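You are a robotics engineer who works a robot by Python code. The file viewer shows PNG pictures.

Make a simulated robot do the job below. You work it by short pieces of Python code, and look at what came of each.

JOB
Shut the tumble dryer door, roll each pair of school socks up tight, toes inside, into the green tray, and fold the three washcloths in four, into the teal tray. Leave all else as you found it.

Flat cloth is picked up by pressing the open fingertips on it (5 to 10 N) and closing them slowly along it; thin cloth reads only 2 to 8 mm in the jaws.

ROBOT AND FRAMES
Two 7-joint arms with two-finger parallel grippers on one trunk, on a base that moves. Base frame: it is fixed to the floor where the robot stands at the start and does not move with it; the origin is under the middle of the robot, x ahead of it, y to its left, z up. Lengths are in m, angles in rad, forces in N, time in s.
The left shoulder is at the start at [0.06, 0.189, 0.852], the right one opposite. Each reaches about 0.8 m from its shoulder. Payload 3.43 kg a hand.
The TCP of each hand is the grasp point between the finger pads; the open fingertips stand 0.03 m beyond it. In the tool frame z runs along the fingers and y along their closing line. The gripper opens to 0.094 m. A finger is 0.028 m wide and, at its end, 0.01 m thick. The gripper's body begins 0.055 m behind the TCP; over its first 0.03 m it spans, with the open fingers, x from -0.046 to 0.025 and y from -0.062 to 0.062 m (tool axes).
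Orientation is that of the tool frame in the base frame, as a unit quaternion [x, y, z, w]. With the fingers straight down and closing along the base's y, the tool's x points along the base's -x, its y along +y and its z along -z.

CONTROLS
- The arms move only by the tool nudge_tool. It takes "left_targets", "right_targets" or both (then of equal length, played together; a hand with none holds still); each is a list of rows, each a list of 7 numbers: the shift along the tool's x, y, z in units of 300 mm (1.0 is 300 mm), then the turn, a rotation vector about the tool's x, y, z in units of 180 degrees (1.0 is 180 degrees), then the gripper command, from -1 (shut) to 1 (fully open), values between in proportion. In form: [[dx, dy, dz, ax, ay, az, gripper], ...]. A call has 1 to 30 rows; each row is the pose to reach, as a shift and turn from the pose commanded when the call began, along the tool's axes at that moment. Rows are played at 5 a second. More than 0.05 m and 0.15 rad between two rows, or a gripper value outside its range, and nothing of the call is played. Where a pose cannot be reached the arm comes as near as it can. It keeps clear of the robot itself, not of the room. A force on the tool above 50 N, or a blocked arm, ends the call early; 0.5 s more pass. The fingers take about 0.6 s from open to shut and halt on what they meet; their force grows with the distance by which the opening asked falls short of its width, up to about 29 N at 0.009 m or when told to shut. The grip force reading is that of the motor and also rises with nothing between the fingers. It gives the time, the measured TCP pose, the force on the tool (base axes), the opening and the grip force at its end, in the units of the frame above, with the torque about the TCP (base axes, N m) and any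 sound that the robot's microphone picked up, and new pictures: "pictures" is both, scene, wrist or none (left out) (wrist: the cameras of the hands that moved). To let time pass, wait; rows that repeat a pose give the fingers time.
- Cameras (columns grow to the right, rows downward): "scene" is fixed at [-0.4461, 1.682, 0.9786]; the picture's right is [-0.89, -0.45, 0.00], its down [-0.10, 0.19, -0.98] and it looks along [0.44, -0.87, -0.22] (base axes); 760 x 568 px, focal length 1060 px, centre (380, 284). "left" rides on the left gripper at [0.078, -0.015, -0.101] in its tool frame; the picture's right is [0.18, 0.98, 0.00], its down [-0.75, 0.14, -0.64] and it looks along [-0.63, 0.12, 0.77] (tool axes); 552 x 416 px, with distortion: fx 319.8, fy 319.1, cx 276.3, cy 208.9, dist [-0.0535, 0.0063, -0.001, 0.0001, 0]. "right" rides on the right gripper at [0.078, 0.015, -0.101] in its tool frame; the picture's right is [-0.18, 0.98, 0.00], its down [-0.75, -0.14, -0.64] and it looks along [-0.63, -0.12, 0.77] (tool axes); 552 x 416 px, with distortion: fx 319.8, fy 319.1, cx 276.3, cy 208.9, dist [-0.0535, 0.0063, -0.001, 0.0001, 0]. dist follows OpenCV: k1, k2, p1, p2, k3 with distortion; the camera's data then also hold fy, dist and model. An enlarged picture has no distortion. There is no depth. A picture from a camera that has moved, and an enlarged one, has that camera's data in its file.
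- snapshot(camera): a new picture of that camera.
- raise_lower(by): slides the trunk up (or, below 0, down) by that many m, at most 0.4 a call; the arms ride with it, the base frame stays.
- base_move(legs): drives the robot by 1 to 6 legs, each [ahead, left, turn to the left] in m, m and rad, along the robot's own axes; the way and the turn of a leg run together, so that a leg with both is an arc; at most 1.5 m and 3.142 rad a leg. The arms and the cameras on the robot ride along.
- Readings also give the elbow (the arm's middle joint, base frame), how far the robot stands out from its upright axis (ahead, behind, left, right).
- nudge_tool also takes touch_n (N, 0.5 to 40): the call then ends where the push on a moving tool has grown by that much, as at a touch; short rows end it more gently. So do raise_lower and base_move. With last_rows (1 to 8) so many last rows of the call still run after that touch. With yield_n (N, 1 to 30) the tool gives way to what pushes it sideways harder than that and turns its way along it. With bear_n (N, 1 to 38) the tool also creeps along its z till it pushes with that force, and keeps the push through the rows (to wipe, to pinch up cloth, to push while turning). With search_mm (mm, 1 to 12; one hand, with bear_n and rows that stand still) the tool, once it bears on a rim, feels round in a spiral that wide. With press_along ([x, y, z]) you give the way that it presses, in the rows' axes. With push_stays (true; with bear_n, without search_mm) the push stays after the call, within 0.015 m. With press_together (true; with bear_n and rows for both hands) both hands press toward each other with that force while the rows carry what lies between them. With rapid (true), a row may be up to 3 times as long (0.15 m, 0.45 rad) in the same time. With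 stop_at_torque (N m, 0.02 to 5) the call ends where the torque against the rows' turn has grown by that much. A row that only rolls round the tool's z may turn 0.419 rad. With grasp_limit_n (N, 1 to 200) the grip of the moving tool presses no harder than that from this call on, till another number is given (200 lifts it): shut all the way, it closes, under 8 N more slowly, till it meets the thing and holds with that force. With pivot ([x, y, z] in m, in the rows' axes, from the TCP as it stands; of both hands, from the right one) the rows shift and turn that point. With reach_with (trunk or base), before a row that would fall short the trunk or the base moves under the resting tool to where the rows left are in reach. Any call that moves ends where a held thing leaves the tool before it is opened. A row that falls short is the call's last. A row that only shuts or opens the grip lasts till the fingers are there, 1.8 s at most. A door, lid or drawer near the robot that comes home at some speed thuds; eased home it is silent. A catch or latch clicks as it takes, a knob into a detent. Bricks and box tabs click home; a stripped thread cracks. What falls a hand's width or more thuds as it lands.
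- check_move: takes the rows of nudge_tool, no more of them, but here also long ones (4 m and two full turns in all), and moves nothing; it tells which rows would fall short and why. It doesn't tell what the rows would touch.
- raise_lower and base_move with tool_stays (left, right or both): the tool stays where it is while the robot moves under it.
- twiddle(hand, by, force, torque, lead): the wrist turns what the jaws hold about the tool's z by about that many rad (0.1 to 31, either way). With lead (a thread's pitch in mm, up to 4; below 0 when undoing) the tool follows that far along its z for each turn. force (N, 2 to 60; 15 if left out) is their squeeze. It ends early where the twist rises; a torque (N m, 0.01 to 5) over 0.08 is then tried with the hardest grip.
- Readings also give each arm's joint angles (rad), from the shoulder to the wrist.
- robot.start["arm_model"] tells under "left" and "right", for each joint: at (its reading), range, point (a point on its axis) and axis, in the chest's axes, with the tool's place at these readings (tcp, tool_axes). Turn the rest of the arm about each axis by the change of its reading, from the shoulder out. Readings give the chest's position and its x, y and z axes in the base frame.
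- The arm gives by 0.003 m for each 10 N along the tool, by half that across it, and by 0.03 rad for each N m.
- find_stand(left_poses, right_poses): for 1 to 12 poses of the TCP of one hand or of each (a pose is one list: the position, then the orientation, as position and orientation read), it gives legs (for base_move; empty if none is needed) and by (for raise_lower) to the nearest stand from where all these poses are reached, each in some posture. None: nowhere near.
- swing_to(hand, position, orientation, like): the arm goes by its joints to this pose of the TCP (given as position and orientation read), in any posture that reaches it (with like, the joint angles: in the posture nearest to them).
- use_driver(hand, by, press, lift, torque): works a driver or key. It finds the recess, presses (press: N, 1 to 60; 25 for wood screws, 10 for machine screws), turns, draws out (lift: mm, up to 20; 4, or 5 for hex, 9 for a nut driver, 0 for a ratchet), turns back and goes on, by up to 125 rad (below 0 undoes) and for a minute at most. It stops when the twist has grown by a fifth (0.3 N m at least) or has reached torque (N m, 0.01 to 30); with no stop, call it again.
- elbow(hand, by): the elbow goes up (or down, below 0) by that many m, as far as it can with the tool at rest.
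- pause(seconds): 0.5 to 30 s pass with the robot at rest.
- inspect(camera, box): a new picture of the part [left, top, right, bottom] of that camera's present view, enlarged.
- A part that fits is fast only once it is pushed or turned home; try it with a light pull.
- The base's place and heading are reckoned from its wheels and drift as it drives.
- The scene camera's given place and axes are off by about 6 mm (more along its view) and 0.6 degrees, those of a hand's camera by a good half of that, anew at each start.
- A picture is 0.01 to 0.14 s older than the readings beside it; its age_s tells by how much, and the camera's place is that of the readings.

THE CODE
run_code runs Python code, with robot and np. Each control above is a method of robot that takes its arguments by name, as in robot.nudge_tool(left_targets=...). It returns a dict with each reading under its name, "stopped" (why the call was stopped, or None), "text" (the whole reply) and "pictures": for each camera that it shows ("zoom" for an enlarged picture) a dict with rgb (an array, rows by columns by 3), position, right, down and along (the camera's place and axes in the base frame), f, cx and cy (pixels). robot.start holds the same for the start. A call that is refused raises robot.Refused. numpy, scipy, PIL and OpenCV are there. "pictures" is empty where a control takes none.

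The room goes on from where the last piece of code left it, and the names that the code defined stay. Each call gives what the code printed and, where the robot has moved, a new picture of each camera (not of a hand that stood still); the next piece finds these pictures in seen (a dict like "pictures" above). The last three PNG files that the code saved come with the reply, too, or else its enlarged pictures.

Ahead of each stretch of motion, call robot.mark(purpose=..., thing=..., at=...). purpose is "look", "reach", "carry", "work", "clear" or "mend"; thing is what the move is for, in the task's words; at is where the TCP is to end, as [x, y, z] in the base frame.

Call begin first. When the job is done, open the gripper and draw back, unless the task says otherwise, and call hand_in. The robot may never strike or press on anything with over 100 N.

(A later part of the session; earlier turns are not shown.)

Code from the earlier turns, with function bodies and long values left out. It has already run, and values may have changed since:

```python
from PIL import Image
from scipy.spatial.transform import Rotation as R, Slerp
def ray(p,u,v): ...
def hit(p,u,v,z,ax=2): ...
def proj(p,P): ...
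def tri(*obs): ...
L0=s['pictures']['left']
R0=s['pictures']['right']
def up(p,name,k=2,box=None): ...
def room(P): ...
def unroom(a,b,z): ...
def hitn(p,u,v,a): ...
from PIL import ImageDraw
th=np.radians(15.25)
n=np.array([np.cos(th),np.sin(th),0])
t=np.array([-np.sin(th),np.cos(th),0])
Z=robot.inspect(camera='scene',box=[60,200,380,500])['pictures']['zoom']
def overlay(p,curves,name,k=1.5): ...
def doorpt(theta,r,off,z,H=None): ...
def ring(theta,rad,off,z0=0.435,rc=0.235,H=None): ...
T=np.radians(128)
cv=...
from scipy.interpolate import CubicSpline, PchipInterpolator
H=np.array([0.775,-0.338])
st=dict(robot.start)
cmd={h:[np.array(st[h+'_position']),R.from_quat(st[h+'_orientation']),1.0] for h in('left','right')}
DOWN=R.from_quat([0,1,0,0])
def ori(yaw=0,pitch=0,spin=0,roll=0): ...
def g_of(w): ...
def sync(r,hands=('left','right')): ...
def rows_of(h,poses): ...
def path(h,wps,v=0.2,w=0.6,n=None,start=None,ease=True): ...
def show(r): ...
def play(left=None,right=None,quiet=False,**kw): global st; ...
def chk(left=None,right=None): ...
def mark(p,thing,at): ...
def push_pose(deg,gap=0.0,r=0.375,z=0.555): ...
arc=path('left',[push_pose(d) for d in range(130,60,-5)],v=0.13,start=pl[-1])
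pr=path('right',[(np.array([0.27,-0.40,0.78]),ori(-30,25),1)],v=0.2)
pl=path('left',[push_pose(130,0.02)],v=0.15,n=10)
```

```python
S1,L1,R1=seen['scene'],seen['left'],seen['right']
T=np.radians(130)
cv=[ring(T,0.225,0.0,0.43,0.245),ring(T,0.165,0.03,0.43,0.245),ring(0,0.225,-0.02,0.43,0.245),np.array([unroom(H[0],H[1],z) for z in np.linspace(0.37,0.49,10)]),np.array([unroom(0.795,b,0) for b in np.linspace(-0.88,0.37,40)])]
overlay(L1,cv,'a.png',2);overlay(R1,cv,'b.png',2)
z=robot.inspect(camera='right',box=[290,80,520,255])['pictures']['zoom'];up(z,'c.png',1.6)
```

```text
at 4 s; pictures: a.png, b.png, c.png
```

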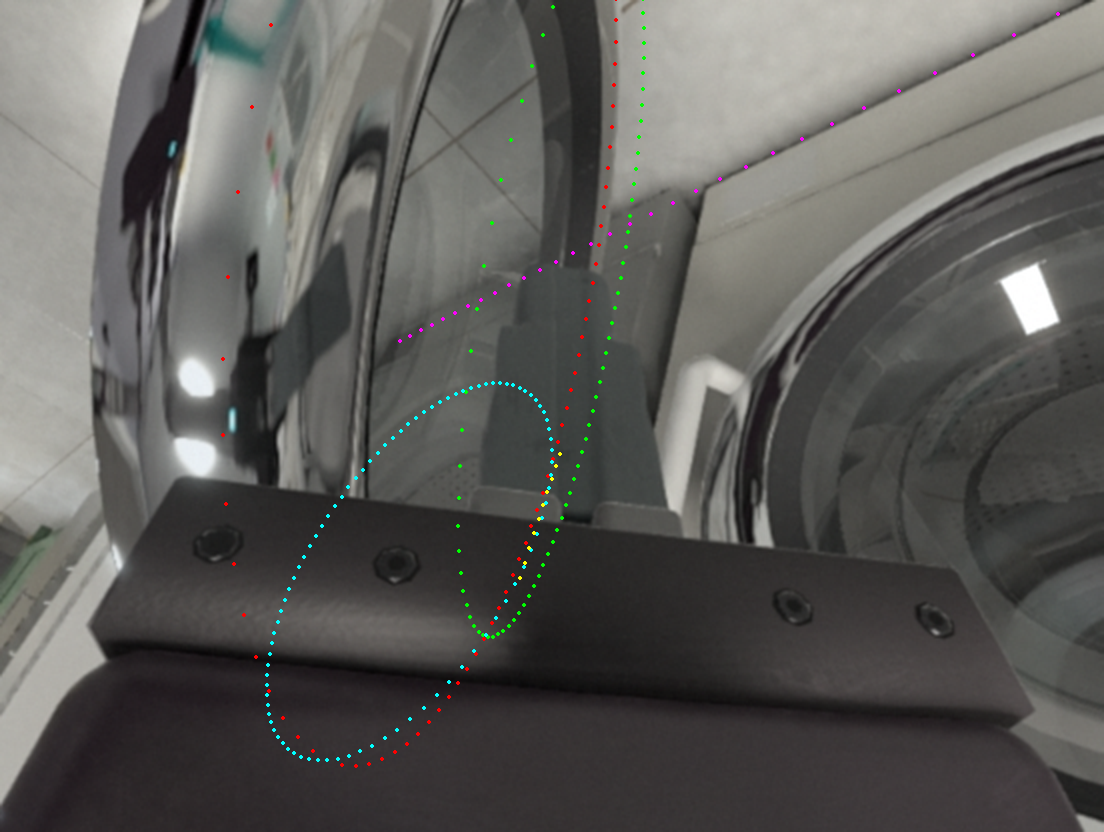

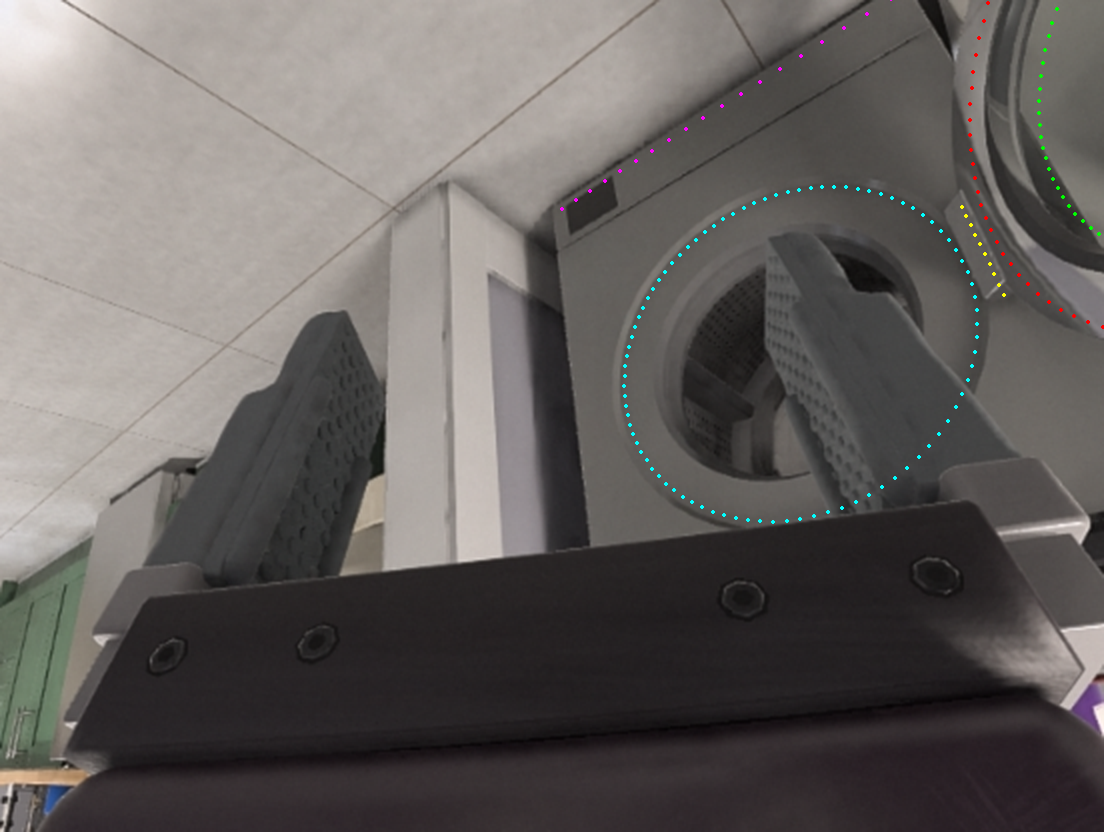

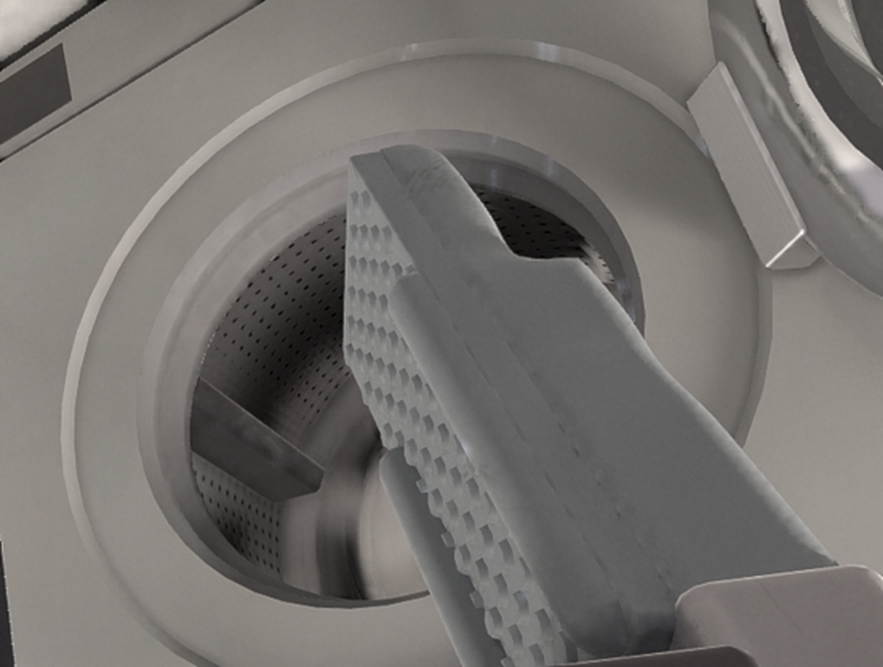

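```python
H=np.array([0.768,-0.340])
arc=path('left',[push_pose(d,-0.012,z=0.56) for d in range(128,57,-5)],v=0.11)
print(len(arc));chk(left=arc)
mark('work','tumble dryer door',arc[-1][0])
r=play(left=arc)
```

```text
27
left hand would fall short: row 26, 27 (row 26: joint 5 at its end (1 is at the shoulder); short by 0.006 m and 0.0 rad; no clear posture reaches the last pose from here; it does with the base 0.0 m ahead and -0.1 to the left; with reach_with the robot looks for a place from which the rows are in reach)
t=9.6 stopped=None
 left: room[ 0.4161 -0.4856  0.5835] F[ 0.3 -0.6  0.7] w=0.0 gf=22.3 q[-0.9   1.77 -0.25  0.38  2.86 -0.52 -2.75]
 right: room[ 0.1551 -0.4576  0.7804] F[-0.7 -0.5 -0.2] w=0.0939 gf=0.0 q[ 0.98  0.04 -0.04  2.52 -2.34 -0.4   1.7 ]
 | left hand out of reach, approached as far as the arm can: row 26 (row 26: joint 5 at its end (1 is at the shoulder); short by 0.006 m and 0.0 rad) | left joints allow a turn about the tool's z of: [0.175, -5.76]
at 10 s; pictures: scene, left
```

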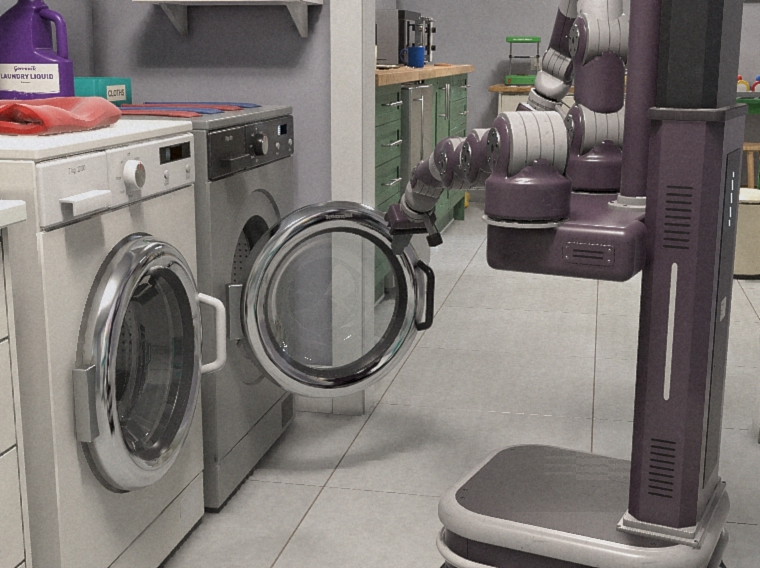

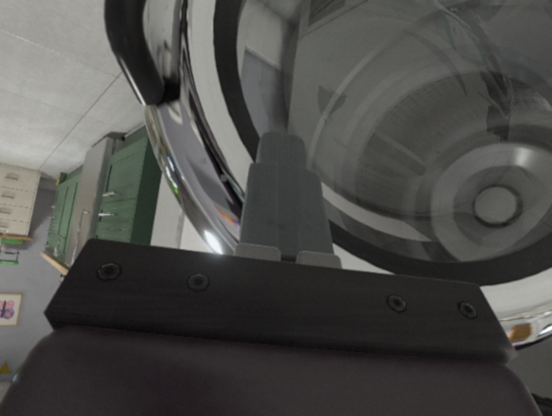

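```python
AM=robot.start['arm_model']
def fk(h,q,full=False):
    m=AM[h];Rm=np.eye(3);p=np.zeros(3);pts=[];axs=[]
    for i in range(7):
        a=np.array(m['axis'][i]);a=a/np.linalg.norm(a);c=np.array(m['point'][i])
        pts.append(Rm@c+p);axs.append(Rm@a)
        Ri=R.from_rotvec(a*(q[i]-m['at'][i])).as_matrix()
        p=p+Rm@(c-Ri@c);Rm=Rm@Ri
    P=Rm@np.array(m['tcp'])+p;O=Rm@np.array(m['tool_axes']).T
    return (P,O,np.array(pts),np.array(axs)) if full else (P,O)
def chest(r=None):
    r=r or st;return np.array(r['chest position']),np.array(r['chest axes']).T
def stand_chest(a,b,hd=0,z=0.852): return unroom(a,b,z),R.from_euler('z',th+np.radians(hd)).as_matrix()
def ik(h,p,o,q0,ch=None,it=80):
    c,A=ch or chest();pt=A.T@(np.array(p)-c);Ot=A.T@o.as_matrix()
    lo,hi=np.array(AM[h]['range']).T;q=np.clip(np.array(q0,float),lo,hi)
    for _ in range(it):
        P,O,pts,axs=fk(h,q,True)
        e=np.r_[pt-P,0.3*R.from_matrix(Ot@O.T).as_rotvec()]
        if np.linalg.norm(e)<2e-4: break
        J=np.vstack([np.cross(axs,P-pts).T,0.3*axs.T])
        free=np.ones(7)
        for _ in range(3):
            Jf=J*free;dq=Jf.T@np.linalg.solve(Jf@Jf.T+4e-4*np.eye(6),e)
            bad=((q>=hi-1e-6)&(dq>0))|((q<=lo+1e-6)&(dq<0))
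            if not bad.any(): break
            free[bad]=0
        q=np.clip(q+dq*min(1,0.3/max(abs(dq).max(),1e-9)),lo,hi)
    return q,np.linalg.norm(e)
c,A=chest();P,O=fk('left',st['left_joint angles']);print(c+A@P,st['left_position'],c)
S2,L2=seen['scene'],seen['left']
for d in (52,):
    T=np.radians(d);cv=[ring(T,0.225,0.0,0.43,0.245),ring(T,0.165,0.02,0.43,0.245)]
    overlay(S2,cv,'a.png',1.6);overlay(L2,cv,'b.png',2)
print(tri((S2,424,262),(L2,150,100)), room(tri((S2,424,262),(L2,150,100))[0]))
q=st['left_joint angles'];p0,o0=np.array(st['left_position']),R.from_quat(st['left_orientation'])
for u in np.linspace(0,1,7):
    q,e=ik('left',p0,o0,q,stand_chest(0.05*u,-0.66*u,-15.25*(1-u)));print(np.round(q,2),round(e,4))
for d in range(55,-1,-11):
    p,o,_=push_pose(d,-0.012,z=0.56);q,e=ik('left',p,o,q,stand_chest(0.05,-0.66));print(d,np.round(q,2),round(e,4))
```

```text
[ 0.5277 -0.359   0.5845] [0.5292, -0.359, 0.5835] [ 0.0007 -0.0017  0.8492]
(array([ 0.56  , -0.5155,  0.4954]), [0.004272191918455755, 0.004272191918455752]) [ 0.4047 -0.6447  0.4954]
[-0.9   1.76 -0.21  0.36  2.86 -0.51 -2.75] 0.003
[-0.86  0.85  0.9   0.58  2.3  -0.1  -2.22] 0.0001
[-0.78  0.36  1.59  0.45  2.17  0.01 -2.18] 0.0001
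[-0.63  0.04  1.66  0.95  2.63  0.28 -2.8 ] 0.0002
[-0.37 -0.12  1.65  1.3   2.39  0.5  -2.84] 0.0001
[ 0.01 -0.14  1.61  1.47  1.99  0.64 -2.87] 0.0
[ 0.41  0.01  1.47  1.47  1.55  0.73 -2.86] 0.0
55 [ 0.26 -0.02  1.53  1.43  1.76  0.71 -2.85] 0.0
44 [-0.01 -0.    1.59  1.28  2.12  0.64 -2.82] 0.0
33 [-0.2   0.12  1.59  1.05  2.41  0.52 -2.8 ] 0.0
22 [-0.32  0.33  1.52  0.76  2.65  0.38 -2.82] 0.0
11 [-0.37  0.62  1.45  0.33  2.86  0.18 -2.9 ] 0.0001
0 [-0.39  1.01  1.14  0.03  1.58 -0.06 -1.54] 0.0002
at 10 s; pictures: a.png, b.png
```

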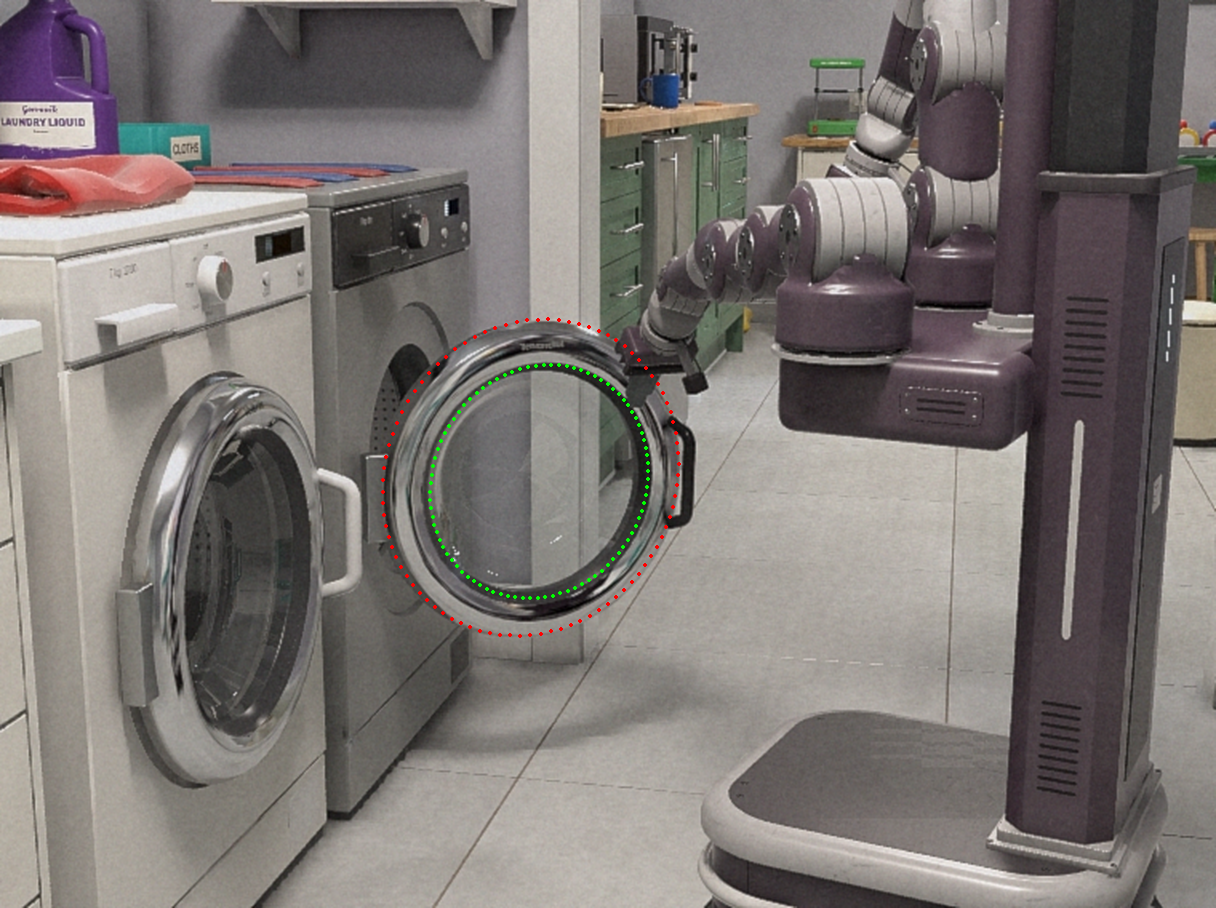

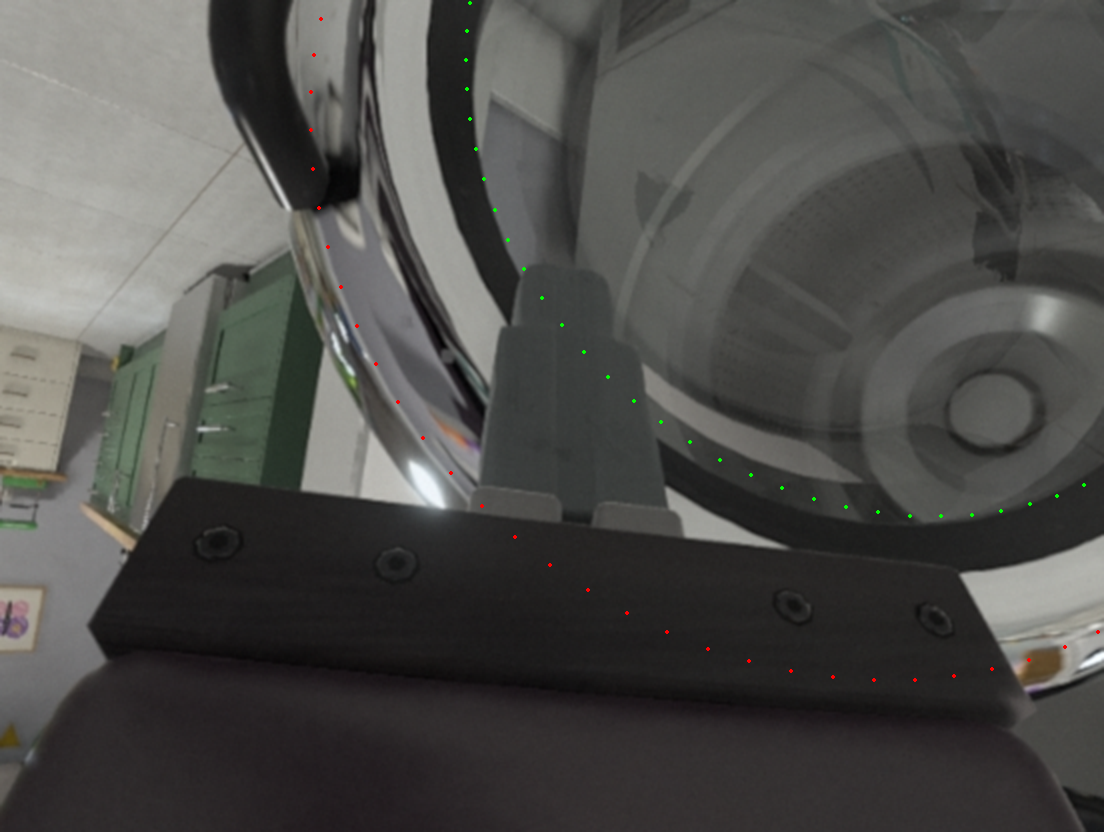

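```python
def leg_to(a,b,hd=0,frm=None):
    x,y,h0=frm or st['robot x, y, heading']
    tgt=unroom(a,b,0);d=R.from_euler('z',-h0).apply(tgt-np.array([x,y,0]))[:2];ph=th+np.radians(hd)-h0
    if abs(ph)<1e-4: return [float(d[0]),float(d[1]),0.0]
    V=np.array([[np.sin(ph),-(1-np.cos(ph))],[1-np.cos(ph),np.sin(ph)]])/ph
    return [*map(float,np.linalg.solve(V,d)),float(ph)]
def base_room(r=None):
    x,y,h=(r or st)['robot x, y, heading'];return np.r_[room([x,y,0])[:2],np.degrees(h-th)]
lg=leg_to(0.08,-0.62);print(lg)
mark('work','tumble dryer door',st['left_position'])
r=robot.base_move(legs=[lg],tool_stays='left');st=r;sync(r);show(r);print(base_room(),r['chest position'])
```

```text
[0.16189281667880273, -0.6037469596774496, 0.26616271092913524]
t=11.3 stopped=None
 left: room[ 0.4166 -0.4849  0.5829] F[-0.2 -0.5  0.6] w=0.0 gf=22.9 q[-0.89  1.63 -0.48  1.1   2.48 -0.19 -2.36]
 right: room[ 0.1625 -0.4921  0.7804] F[-0.9 -0.2 -0.2] w=0.0939 gf=0.1 q[ 0.98 -0.07  0.16  2.42 -2.35 -0.41  1.72]
 | cut short: leg 1
[  0.0012  -0.0364 -14.2187] [0.0106, -0.0379, 0.852]
at 11 s; pictures: scene, right
```

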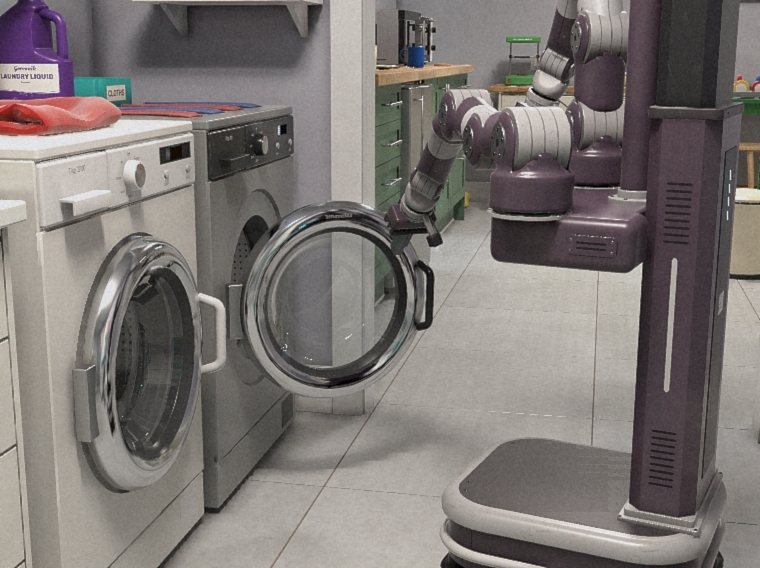

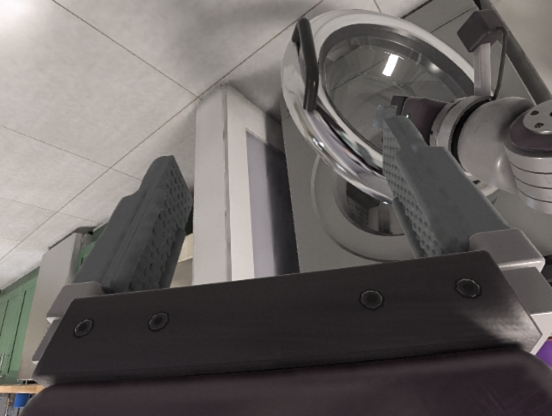

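```python
lg=leg_to(0.08,-0.62);print(lg)
r=robot.base_move(legs=[lg],tool_stays='left');st=r;sync(r);show(r);print(base_room(),r['chest position'])
```

```text
[0.1508405242007493, -0.570831395598874, 0.24816271092913525]
t=12.4 stopped=None
 left: room[ 0.4165 -0.4846  0.5829] F[-0.1 -0.3  0.5] w=0.0 gf=23.0 q[-0.88  1.59 -0.48  1.2   2.25 -0.15 -2.13]
 right: room[ 0.165  -0.5036  0.7804] F[-0.8  0.  -0.4] w=0.0939 gf=0.1 q[ 0.98 -0.07  0.16  2.42 -2.35 -0.41  1.72]
 | cut short: leg 1
[  0.0025  -0.0506 -14.1614] [0.014, -0.0502, 0.8518]
at 12 s; pictures: scene, right
```

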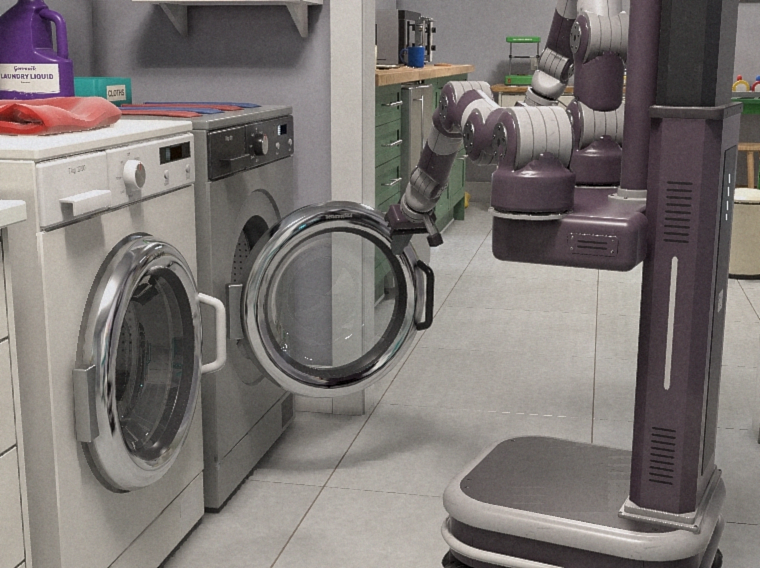

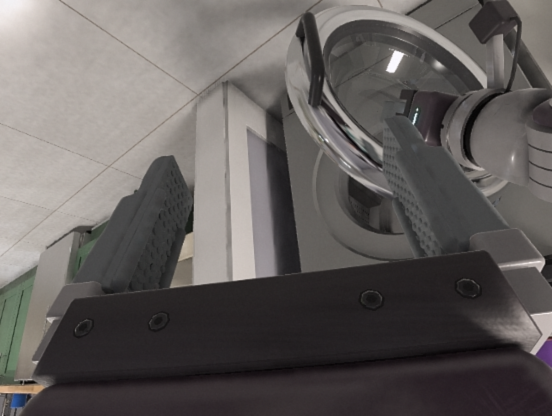

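```python
def simq(h,poses,q=None,ch=None,every=1):
    q=np.array(st[h+'_joint angles']) if q is None else q
    for i,(p,o,_) in enumerate(poses):
        q,e=ik(h,p,o,q,ch)
        if i%every==0 or i==len(poses)-1: print(i,np.round(q,2),round(e,4))
    return q
tip=doorpt(np.radians(50),0.375,0.02+0.06,0.565);o=ori(-25,62)
print(room(tip))
pl=path('left',[(tip-o.apply([0,0,0.03]),o,-1)],v=0.15,w=0.5)
q=simq('left',pl);chk(left=pl)
for u in np.linspace(0,1,9):
    q,e=ik('left',pl[-1][0],o,q,stand_chest(0.08*u,-0.05-0.55*u,-14.2*(1-u)));print(np.round(q,2),round(e,4))
for d in range(50,-1,-10):
    tip=doorpt(np.radians(d),0.375,0.02,0.565);o=ori(np.interp(d,[0,50],[-15,-25]),62);q,e=ik('left',tip-o.apply([0,0,0.03]),o,q,stand_chest(0.08,-0.60));print(d,np.round(q,2),round(e,4))
```

```text
[ 0.4293 -0.5198  0.565 ]
0 [-0.9   1.58 -0.45  1.18  1.93 -0.18 -1.77] 0.0001
1 [-0.92  1.6  -0.45  1.18  1.71 -0.24 -1.5 ] 0.0002
2 [-0.95  1.62 -0.45  1.15  1.6  -0.32 -1.33] 0.0002
3 [-0.99  1.66 -0.45  1.1   1.57 -0.43 -1.24] 0.0001
4 [-1.02  1.71 -0.45  1.01  1.6  -0.53 -1.21] 0.0001
5 [-1.04  1.77 -0.43  0.88  1.65 -0.62 -1.22] 0.0001
6 [-1.06  1.82 -0.4   0.73  1.71 -0.7  -1.26] 0.0001
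7 [-1.08  1.88 -0.31  0.47  1.81 -0.78 -1.37] 0.0002
every row is in reach
[-1.08  1.87 -0.21  0.34  1.85 -0.79 -1.43] 0.0008
[-1.09  1.18  0.54  0.7   1.4  -0.75 -0.83] 0.0001
[-1.09  0.88  0.86  0.88  1.17 -0.79 -0.55] 0.0001
[-1.08  0.65  1.1   1.03  0.99 -0.85 -0.34] 0.0001
[-1.05  0.46  1.29  1.18  0.83 -0.93 -0.18] 0.0001
[-1.    0.3   1.45  1.33  0.68 -1.03 -0.05] 0.0001
[-0.89  0.16  1.58  1.47  0.49 -1.15  0.04] 0.0002
[-0.66  0.1   1.66  1.61  0.23 -1.3   0.06] 0.0
[-0.2   0.15  1.65  1.71 -0.21 -1.44 -0.08] 0.0001
50 [-0.44  0.2   1.55  1.62  0.01 -1.3   0.  ] 0.0
40 [-0.59  0.29  1.43  1.47  0.19 -1.13  0.01] 0.0
30 [-0.63  0.42  1.3   1.29  0.29 -0.96 -0.04] 0.0001
20 [-0.63  0.59  1.15  1.09  0.37 -0.79 -0.12] 0.0001
10 [-0.59  0.8   0.97  0.9   0.45 -0.63 -0.23] 0.0
0 [-0.55  1.04  0.73  0.71  0.58 -0.47 -0.39] 0.0001
at 12 s; pictures: scene
```

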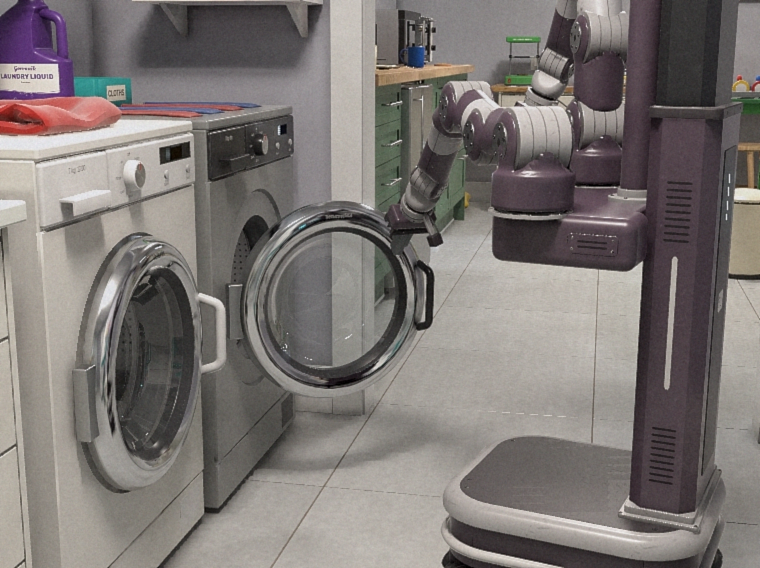

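```python
def rel(x,y,z,r=None):
    bx,by,h=(r or st)['robot x, y, heading'];return np.array([bx,by,0])+R.from_euler('z',h).apply([x,y,z])
hd=base_room()[2]
pl=path('left',[(rel(0.47,-0.10,0.62),ori(hd-15,42),-0.3),(rel(0.41,0.20,0.67),ori(hd+10,32),1)],v=0.25,w=0.7)
pr=path('right',[(rel(0.34,-0.28,0.70),ori(hd+5,38),0),(rel(0.33,-0.11,0.59),ori(hd-5,28),-1)],v=0.2,w=0.7)
pr=[tuple(cmd['right'])]*4+pr
print(len(pl),len(pr));simq('left',pl,every=2);q=simq('right',pr,every=2);chk(left=pl,right=pr)
def push_r(d,gap=0.0):
    tip=doorpt(np.radians(d),0.385,0.02+gap,0.555);o=ori(np.interp(d,[0,55],[-8,-5]),np.interp(d,[0,55],[58,30]));return (tip-o.apply([0,0,0.03]),o,-1)
print(room(push_r(50,0.06)[0]))
simq('right',[push_r(d) for d in range(50,-1,-10)],q,stand_chest(0.09,-0.41));
```

```text
15 15
0 [-0.87  1.5  -0.45  1.36  1.61 -0.14 -1.45] 0.0002
2 [-0.84  1.36 -0.45  1.66  0.93 -0.24 -0.69] 0.0002
4 [-0.79  1.23 -0.45  1.96  0.74 -0.39 -0.4 ] 0.0
6 [-0.71  1.09 -0.44  2.24  0.65 -0.51 -0.22] 0.0
8 [-0.56  0.96 -0.42  2.46  0.53 -0.55 -0.1 ] 0.0
10 [-0.37  0.81 -0.31  2.57  0.41 -0.55 -0.03] 0.0
12 [-0.19  0.65 -0.14  2.57  0.31 -0.53 -0.02] 0.0002
14 [-0.03  0.56 -0.07  2.57  0.23 -0.48 -0.03] 0.0001
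0 [ 0.98 -0.07  0.16  2.42 -2.36 -0.4   1.73] 0.0001
2 [ 0.98 -0.07  0.16  2.42 -2.36 -0.4   1.73] 0.0001
4 [ 0.91 -0.09  0.25  2.41 -2.16 -0.36  1.54] 0.0001
6 [ 0.75 -0.24  0.64  2.27 -1.67 -0.34  1.08] 0.0001
8 [ 0.57 -0.31  0.95  2.2  -1.02 -0.46  0.42] 0.0001
10 [ 0.14 -0.31  1.13  2.16 -0.22 -0.42  0.07] 0.0001
12 [-0.22 -0.22  1.24  2.02  0.32 -0.44 -0.06] 0.0001
14 [-0.46 -0.05  1.23  1.92  0.6  -0.45 -0.05] 0.0
every row is in reach
[ 0.4056 -0.5247  0.5803]
0 [-0.2  -0.09  1.37  1.83  0.31 -0.54 -0.02] 0.0
1 [ 0.04 -0.03  1.41  1.68  0.07 -0.57 -0.01] 0.0
2 [ 0.18  0.1   1.4   1.48 -0.09 -0.58  0.02] 0.0002
3 [ 0.25  0.27  1.34  1.26 -0.18 -0.57  0.06] 0.0001
4 [ 0.26  0.48  1.25  1.03 -0.2  -0.54  0.09] 0.0001
5 [ 0.24  0.73  1.11  0.79 -0.18 -0.5   0.1 ] 0.0001
at 12 s; pictures: scene
```

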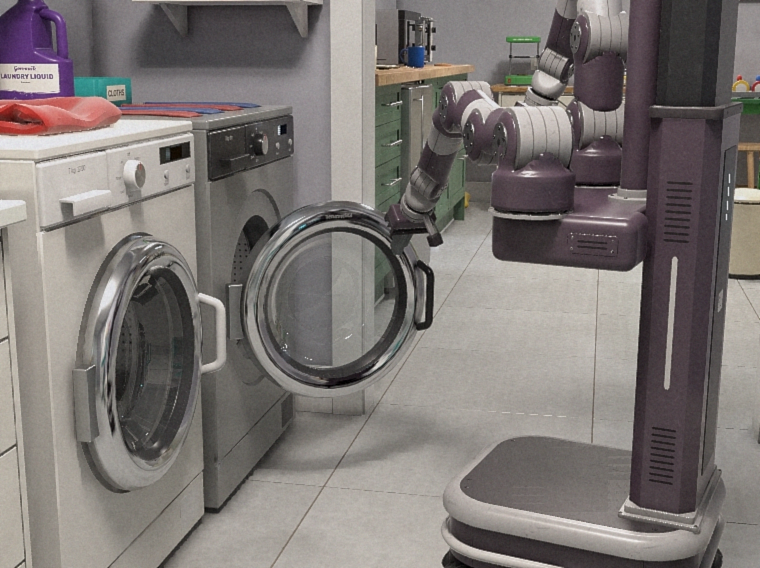

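```python
mark('reach','tumble dryer door',unroom(0.40,-0.51,0.59))
r=play(left=pl,right=pr)
def drive(a,b,hd=0,**kw):
    global st
    r=robot.base_move(legs=[leg_to(a,b,hd)],**kw);st=r;sync(r);show(r);print('base',base_room(),r['chest position']);return r
if not r['stopped']: r=drive(0.07,-0.40)
```

```text
t=16.8 stopped=None
 left: room[0.4491 0.0429 0.6706] F[ 0.  -0.1  1. ] w=0.0939 gf=0.1 q[-0.03  0.55 -0.09  2.58  0.24 -0.46 -0.04]
 right: room[ 0.296  -0.2386  0.5906] F[-0.8  0.  -0.5] w=0.0 gf=22.6 q[-0.46  0.14  0.98  2.09  0.49 -0.55  0.06]
 | left joints allow a turn about the tool's z of: [2.967, -3.142] | right joints allow a turn about the tool's z of: [3.316, -3.142]
t=19.3 stopped=None
 left: room[ 0.4839 -0.2177  0.6704] F[-0.2  0.   0.7] w=0.0939 gf=0.0 q[-0.03  0.55 -0.09  2.58  0.24 -0.46 -0.04]
 right: room[ 0.4035 -0.5289  0.5906] F[-0.9 -0.4 -0.9] w=0.0 gf=22.9 q[-0.46  0.14  0.98  2.09  0.49 -0.56  0.06]
base [ 0.072  -0.4171 -0.0666] [0.1792, -0.3841, 0.8488]
at 19 s; pictures: scene, right, left
```

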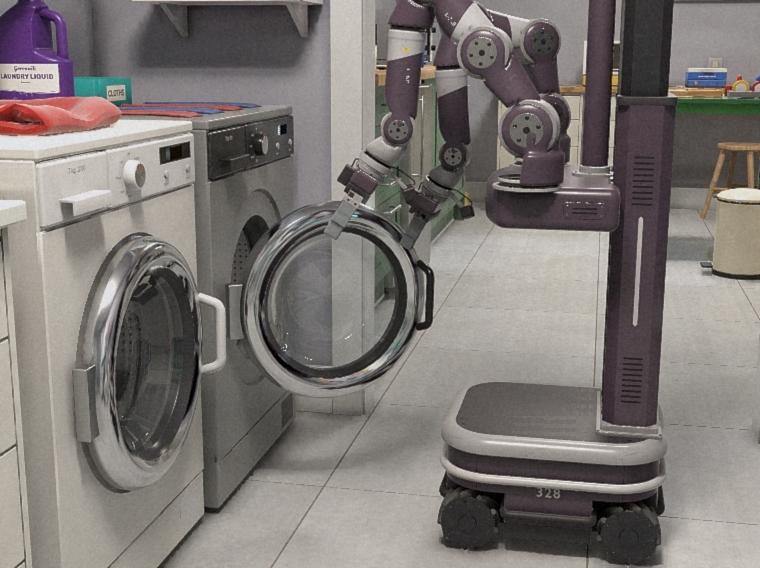

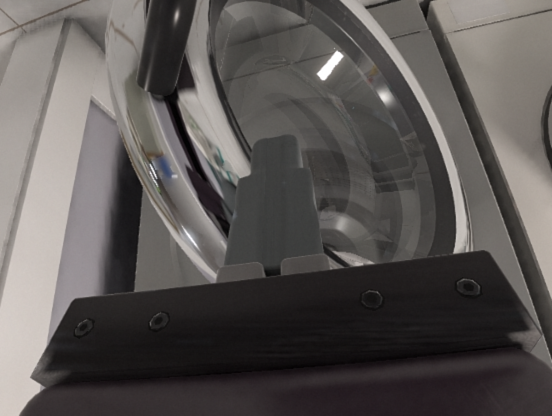

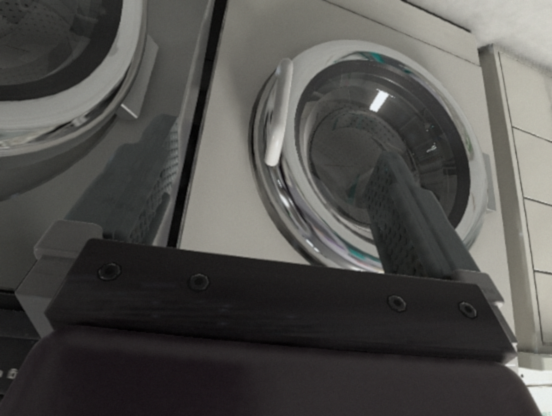

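```python
def push_r(d,gap=0.0):
    tip=doorpt(np.radians(d),0.382,0.022+gap,0.552);o=ori(np.interp(d,[0,55],[-8,-5]),np.interp(d,[8,55],[58,30]));return (tip-o.apply([0,0,0.03]),o,-1)
pr=path('right',[push_r(d) for d in (50,44,38,32,26,20,14,9)],v=0.085)
print(len(pr));chk(right=pr)
mark('work','tumble dryer door',push_r(0)[0])
r=play(right=pr)
```

```text
22
every row is in reach
t=24.3 stopped=None
 left: room[ 0.484  -0.2183  0.6705] F[-0.1 -0.2  0.9] w=0.0939 gf=0.0 q[-0.03  0.55 -0.09  2.58  0.24 -0.47 -0.04]
 right: room[ 0.6609 -0.7112  0.5675] F[-1.7 -0.5 -0.7] w=0.0 gf=22.6 q[ 0.23  0.71  0.89  1.27 -0.12 -0.74  0.04]
 | right joints allow a turn about the tool's z of: [2.967, -2.967]
at 24 s; pictures: scene, right
```

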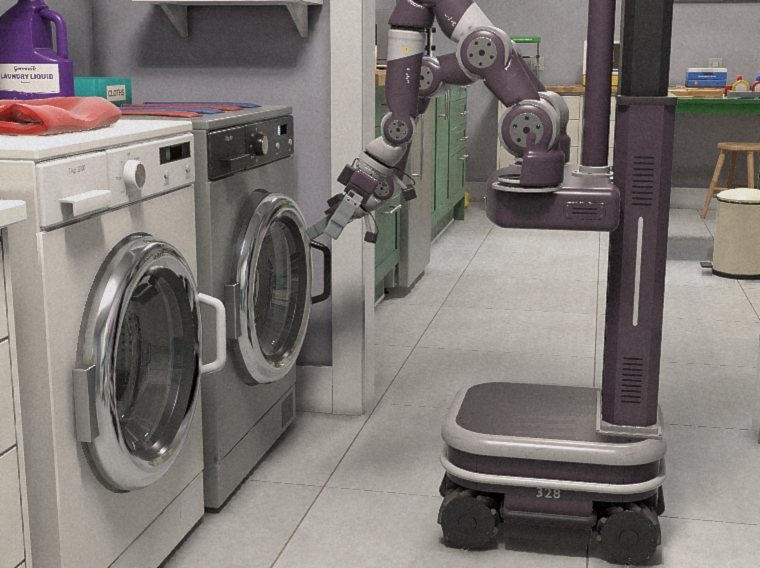

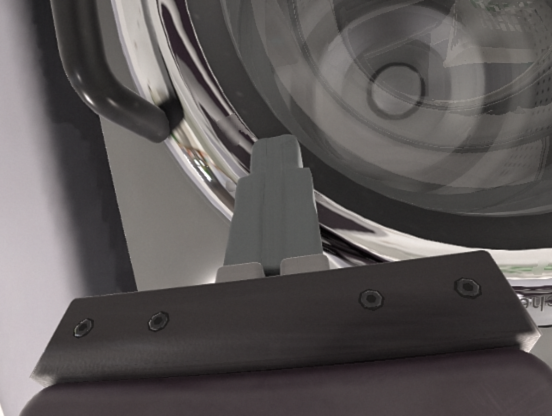

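```python
p0,o0,_=cmd['right']
pr=[(p0+(n*1.0-t*0.07)*d,o0,-1) for d in np.arange(0.005,0.091,0.005)]
r=play(right=pr,touch_n=30)
print(r['text'])
robot.inspect(camera='scene',box=[200,170,380,400]);
```

```text
t=27.0 stopped=stopped in row 11 (right hand): the force on the tool changed by as much as was asked; the commanded pose now lies on the row's line, as far along as the tool got
 left: room[ 0.4841 -0.2182  0.6706] F[0.  0.  0.6] w=0.0939 gf=0.0 q[-0.03  0.55 -0.09  2.58  0.24 -0.46 -0.04]
 right: room[ 0.6942 -0.7127  0.5681] F[-10.5  -3.3   2.9] w=0.0 gf=22.9 q[ 0.21  0.79  0.81  1.17 -0.12 -0.63  0.06]
 | right joints allow a turn about the tool's z of: [2.967, -2.967] | heard: click | stopped in row 11 (right hand): the force on the tool changed by as much as was asked; the commanded pose now lies on the row's line, as far along as the tool got
time: 27.0
left_position: [0.5244, -0.0832, 0.6706]
left_orientation: [-0.21, 0.938, 0.059, 0.269]
left_force: [0.0, 0.0, 0.6]
left_wrist_torque: [-0.02, 0.05, -0.01]
left_width: 0.0939
left_grip_force: 0.0
left_joint angles: [-0.031, 0.553, -0.091, 2.583, 0.237, -0.464, -0.038]
left_elbow: [0.367, -0.143, 1.1111]
right_position: [0.8572, -0.505, 0.5681]
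right_orientation: [-0.058, 0.877, 0.034, 0.476]
right_force: [-10.5, -3.3, 2.9]
right_wrist_torque: [0.07, -0.28, 0.04]
right_width: 0.0
right_grip_force: 22.9
right_joint angles: [0.213, 0.794, 0.813, 1.166, -0.12, -0.628, 0.056]
right_elbow: [0.5569, -0.5362, 0.9199]
right joints allow a turn about the tool's z of: [2.967, -2.967]
trunk travel left (down, up): [-0.421, 0.569]
robot x, y, heading: [0.1793, -0.3833, 0.265]
stands out: [0.66, 0.26, 0.26, 0.33]
chest position: [0.1792, -0.385, 0.849]
chest axes: [[0.9642, 0.2651, -0.0005], [-0.2651, 0.9642, 0.0002], [0.0006, 0.0, 1.0]]
heard: click
stopped in row 11 (right hand): the force on the tool changed by as much as was asked; the commanded pose now lies on the row's line, as far along as the tool got
at 27 s; pictures: scene, right, 033_zoom.png
```

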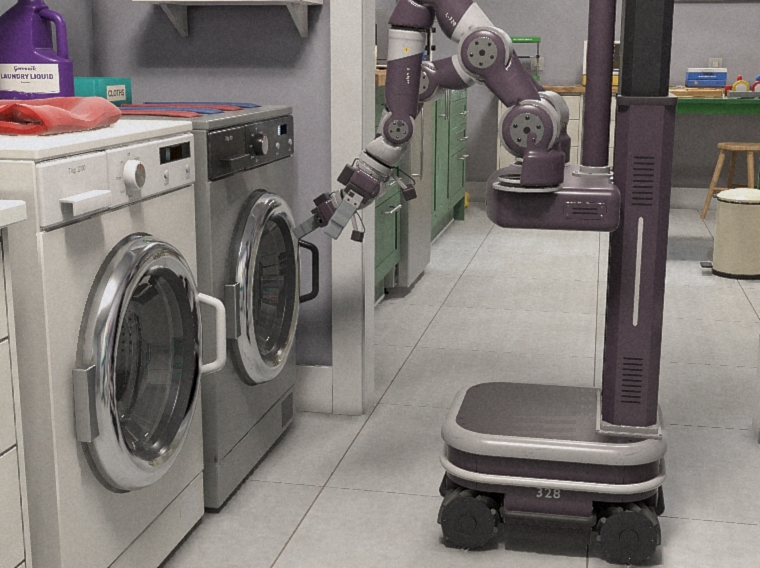

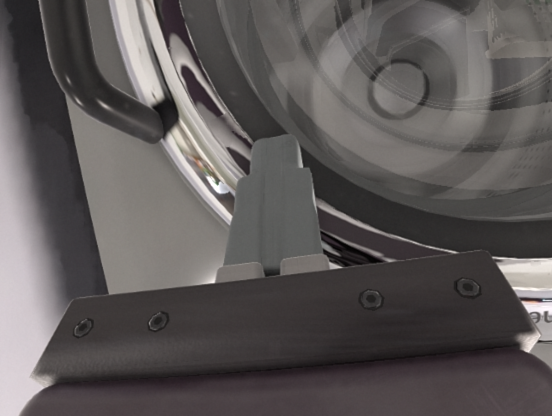

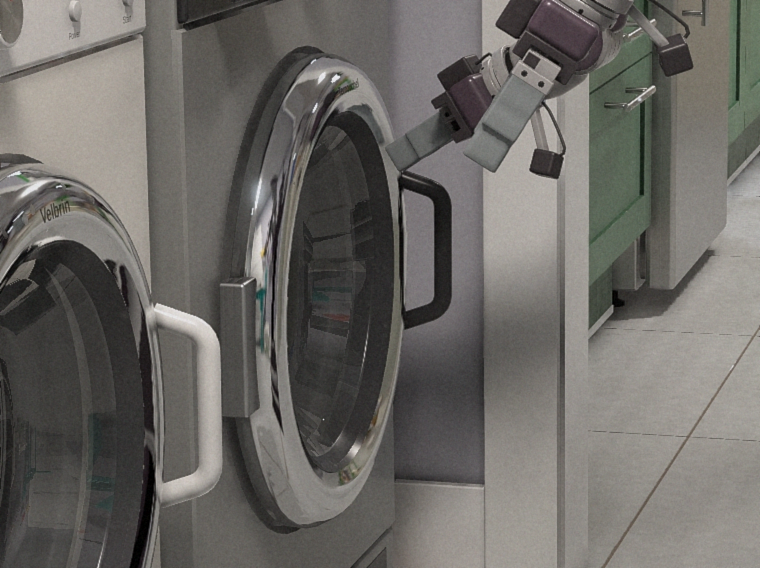

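```python
pr=path('right',[(unroom(0.62,-0.69,0.59),ori(-6,52),-0.5),(unroom(0.49,-0.61,0.67),ori(0,32),1)],v=0.2)
mark('clear','tumble dryer door',pr[-1][0])
r=play(right=pr)
def lift(by,**kw):
    global st
    r=robot.raise_lower(by=by,**kw);st=r;sync(r);show(r);print(r['chest position'],r['trunk travel left (down, up)']);return r
mark('reach','school socks',unroom(0.49,-0.61,1.07))
r=lift(0.4)
```

```text
t=29.1 stopped=None
 left: room[ 0.4842 -0.2183  0.6703] F[ 0.2 -0.1  0.6] w=0.0939 gf=0.1 q[-0.03  0.55 -0.09  2.58  0.24 -0.46 -0.04]
 right: room[ 0.4915 -0.6106  0.6681] F[-1.1  0.3 -0.7] w=0.0939 gf=0.0 q[ 0.01 -0.02  0.85  2.02  0.   -0.27 -0.01]
 | right joints allow a turn about the tool's z of: [3.142, -3.142]
t=34.6 stopped=None
 left: room[ 0.4854 -0.2186  1.0697] F[ 0.4 -0.3  0.7] w=0.0939 gf=0.1 q[-0.03  0.55 -0.08  2.58  0.24 -0.47 -0.04]
 right: room[ 0.4916 -0.6095  1.0679] F[-0.9  0.  -0.8] w=0.0939 gf=0.0 q[ 0.01 -0.02  0.85  2.02  0.01 -0.27 -0.02]
[0.1797, -0.3846, 1.2488] [-0.821, 0.169]
at 35 s; pictures: scene, right, left
```

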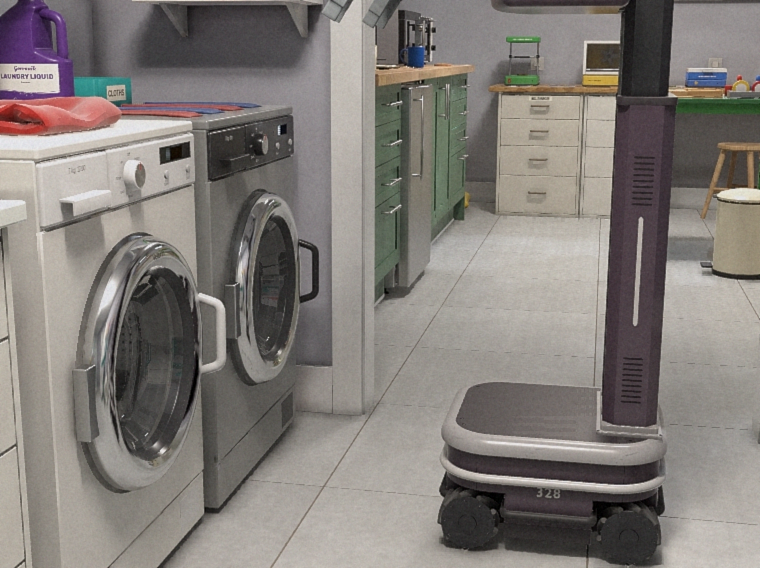

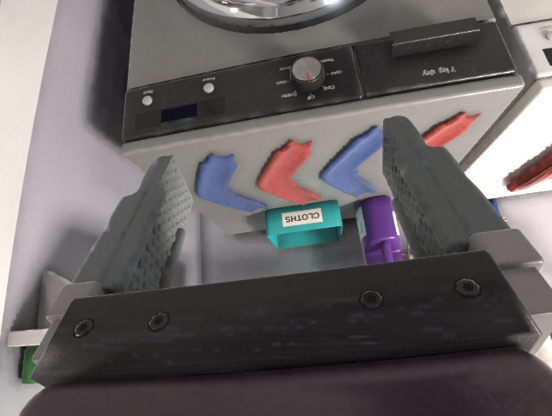

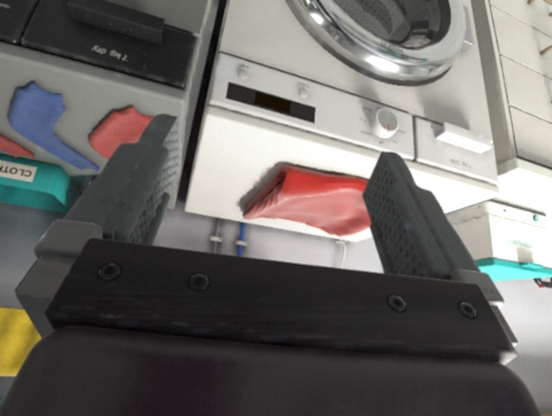

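```python
S3,L3,R3=seen['scene'],seen['left'],seen['right']
def rot180(p,name,k=2):
    im=Image.fromarray(p['rgb'].astype(np.uint8)).rotate(180);im.resize((int(im.width*k),int(im.height*k)),Image.LANCZOS).save(name)
ZR3=robot.inspect(camera='right',box=[110,60,530,290])['pictures']['zoom']
rot180(R3,'a.png',2.2);rot180(L3,'b.png',2.2);rot180(ZR3,'c.png',2.2)
```

```text
at 35 s; pictures: a.png, b.png, c.png
```

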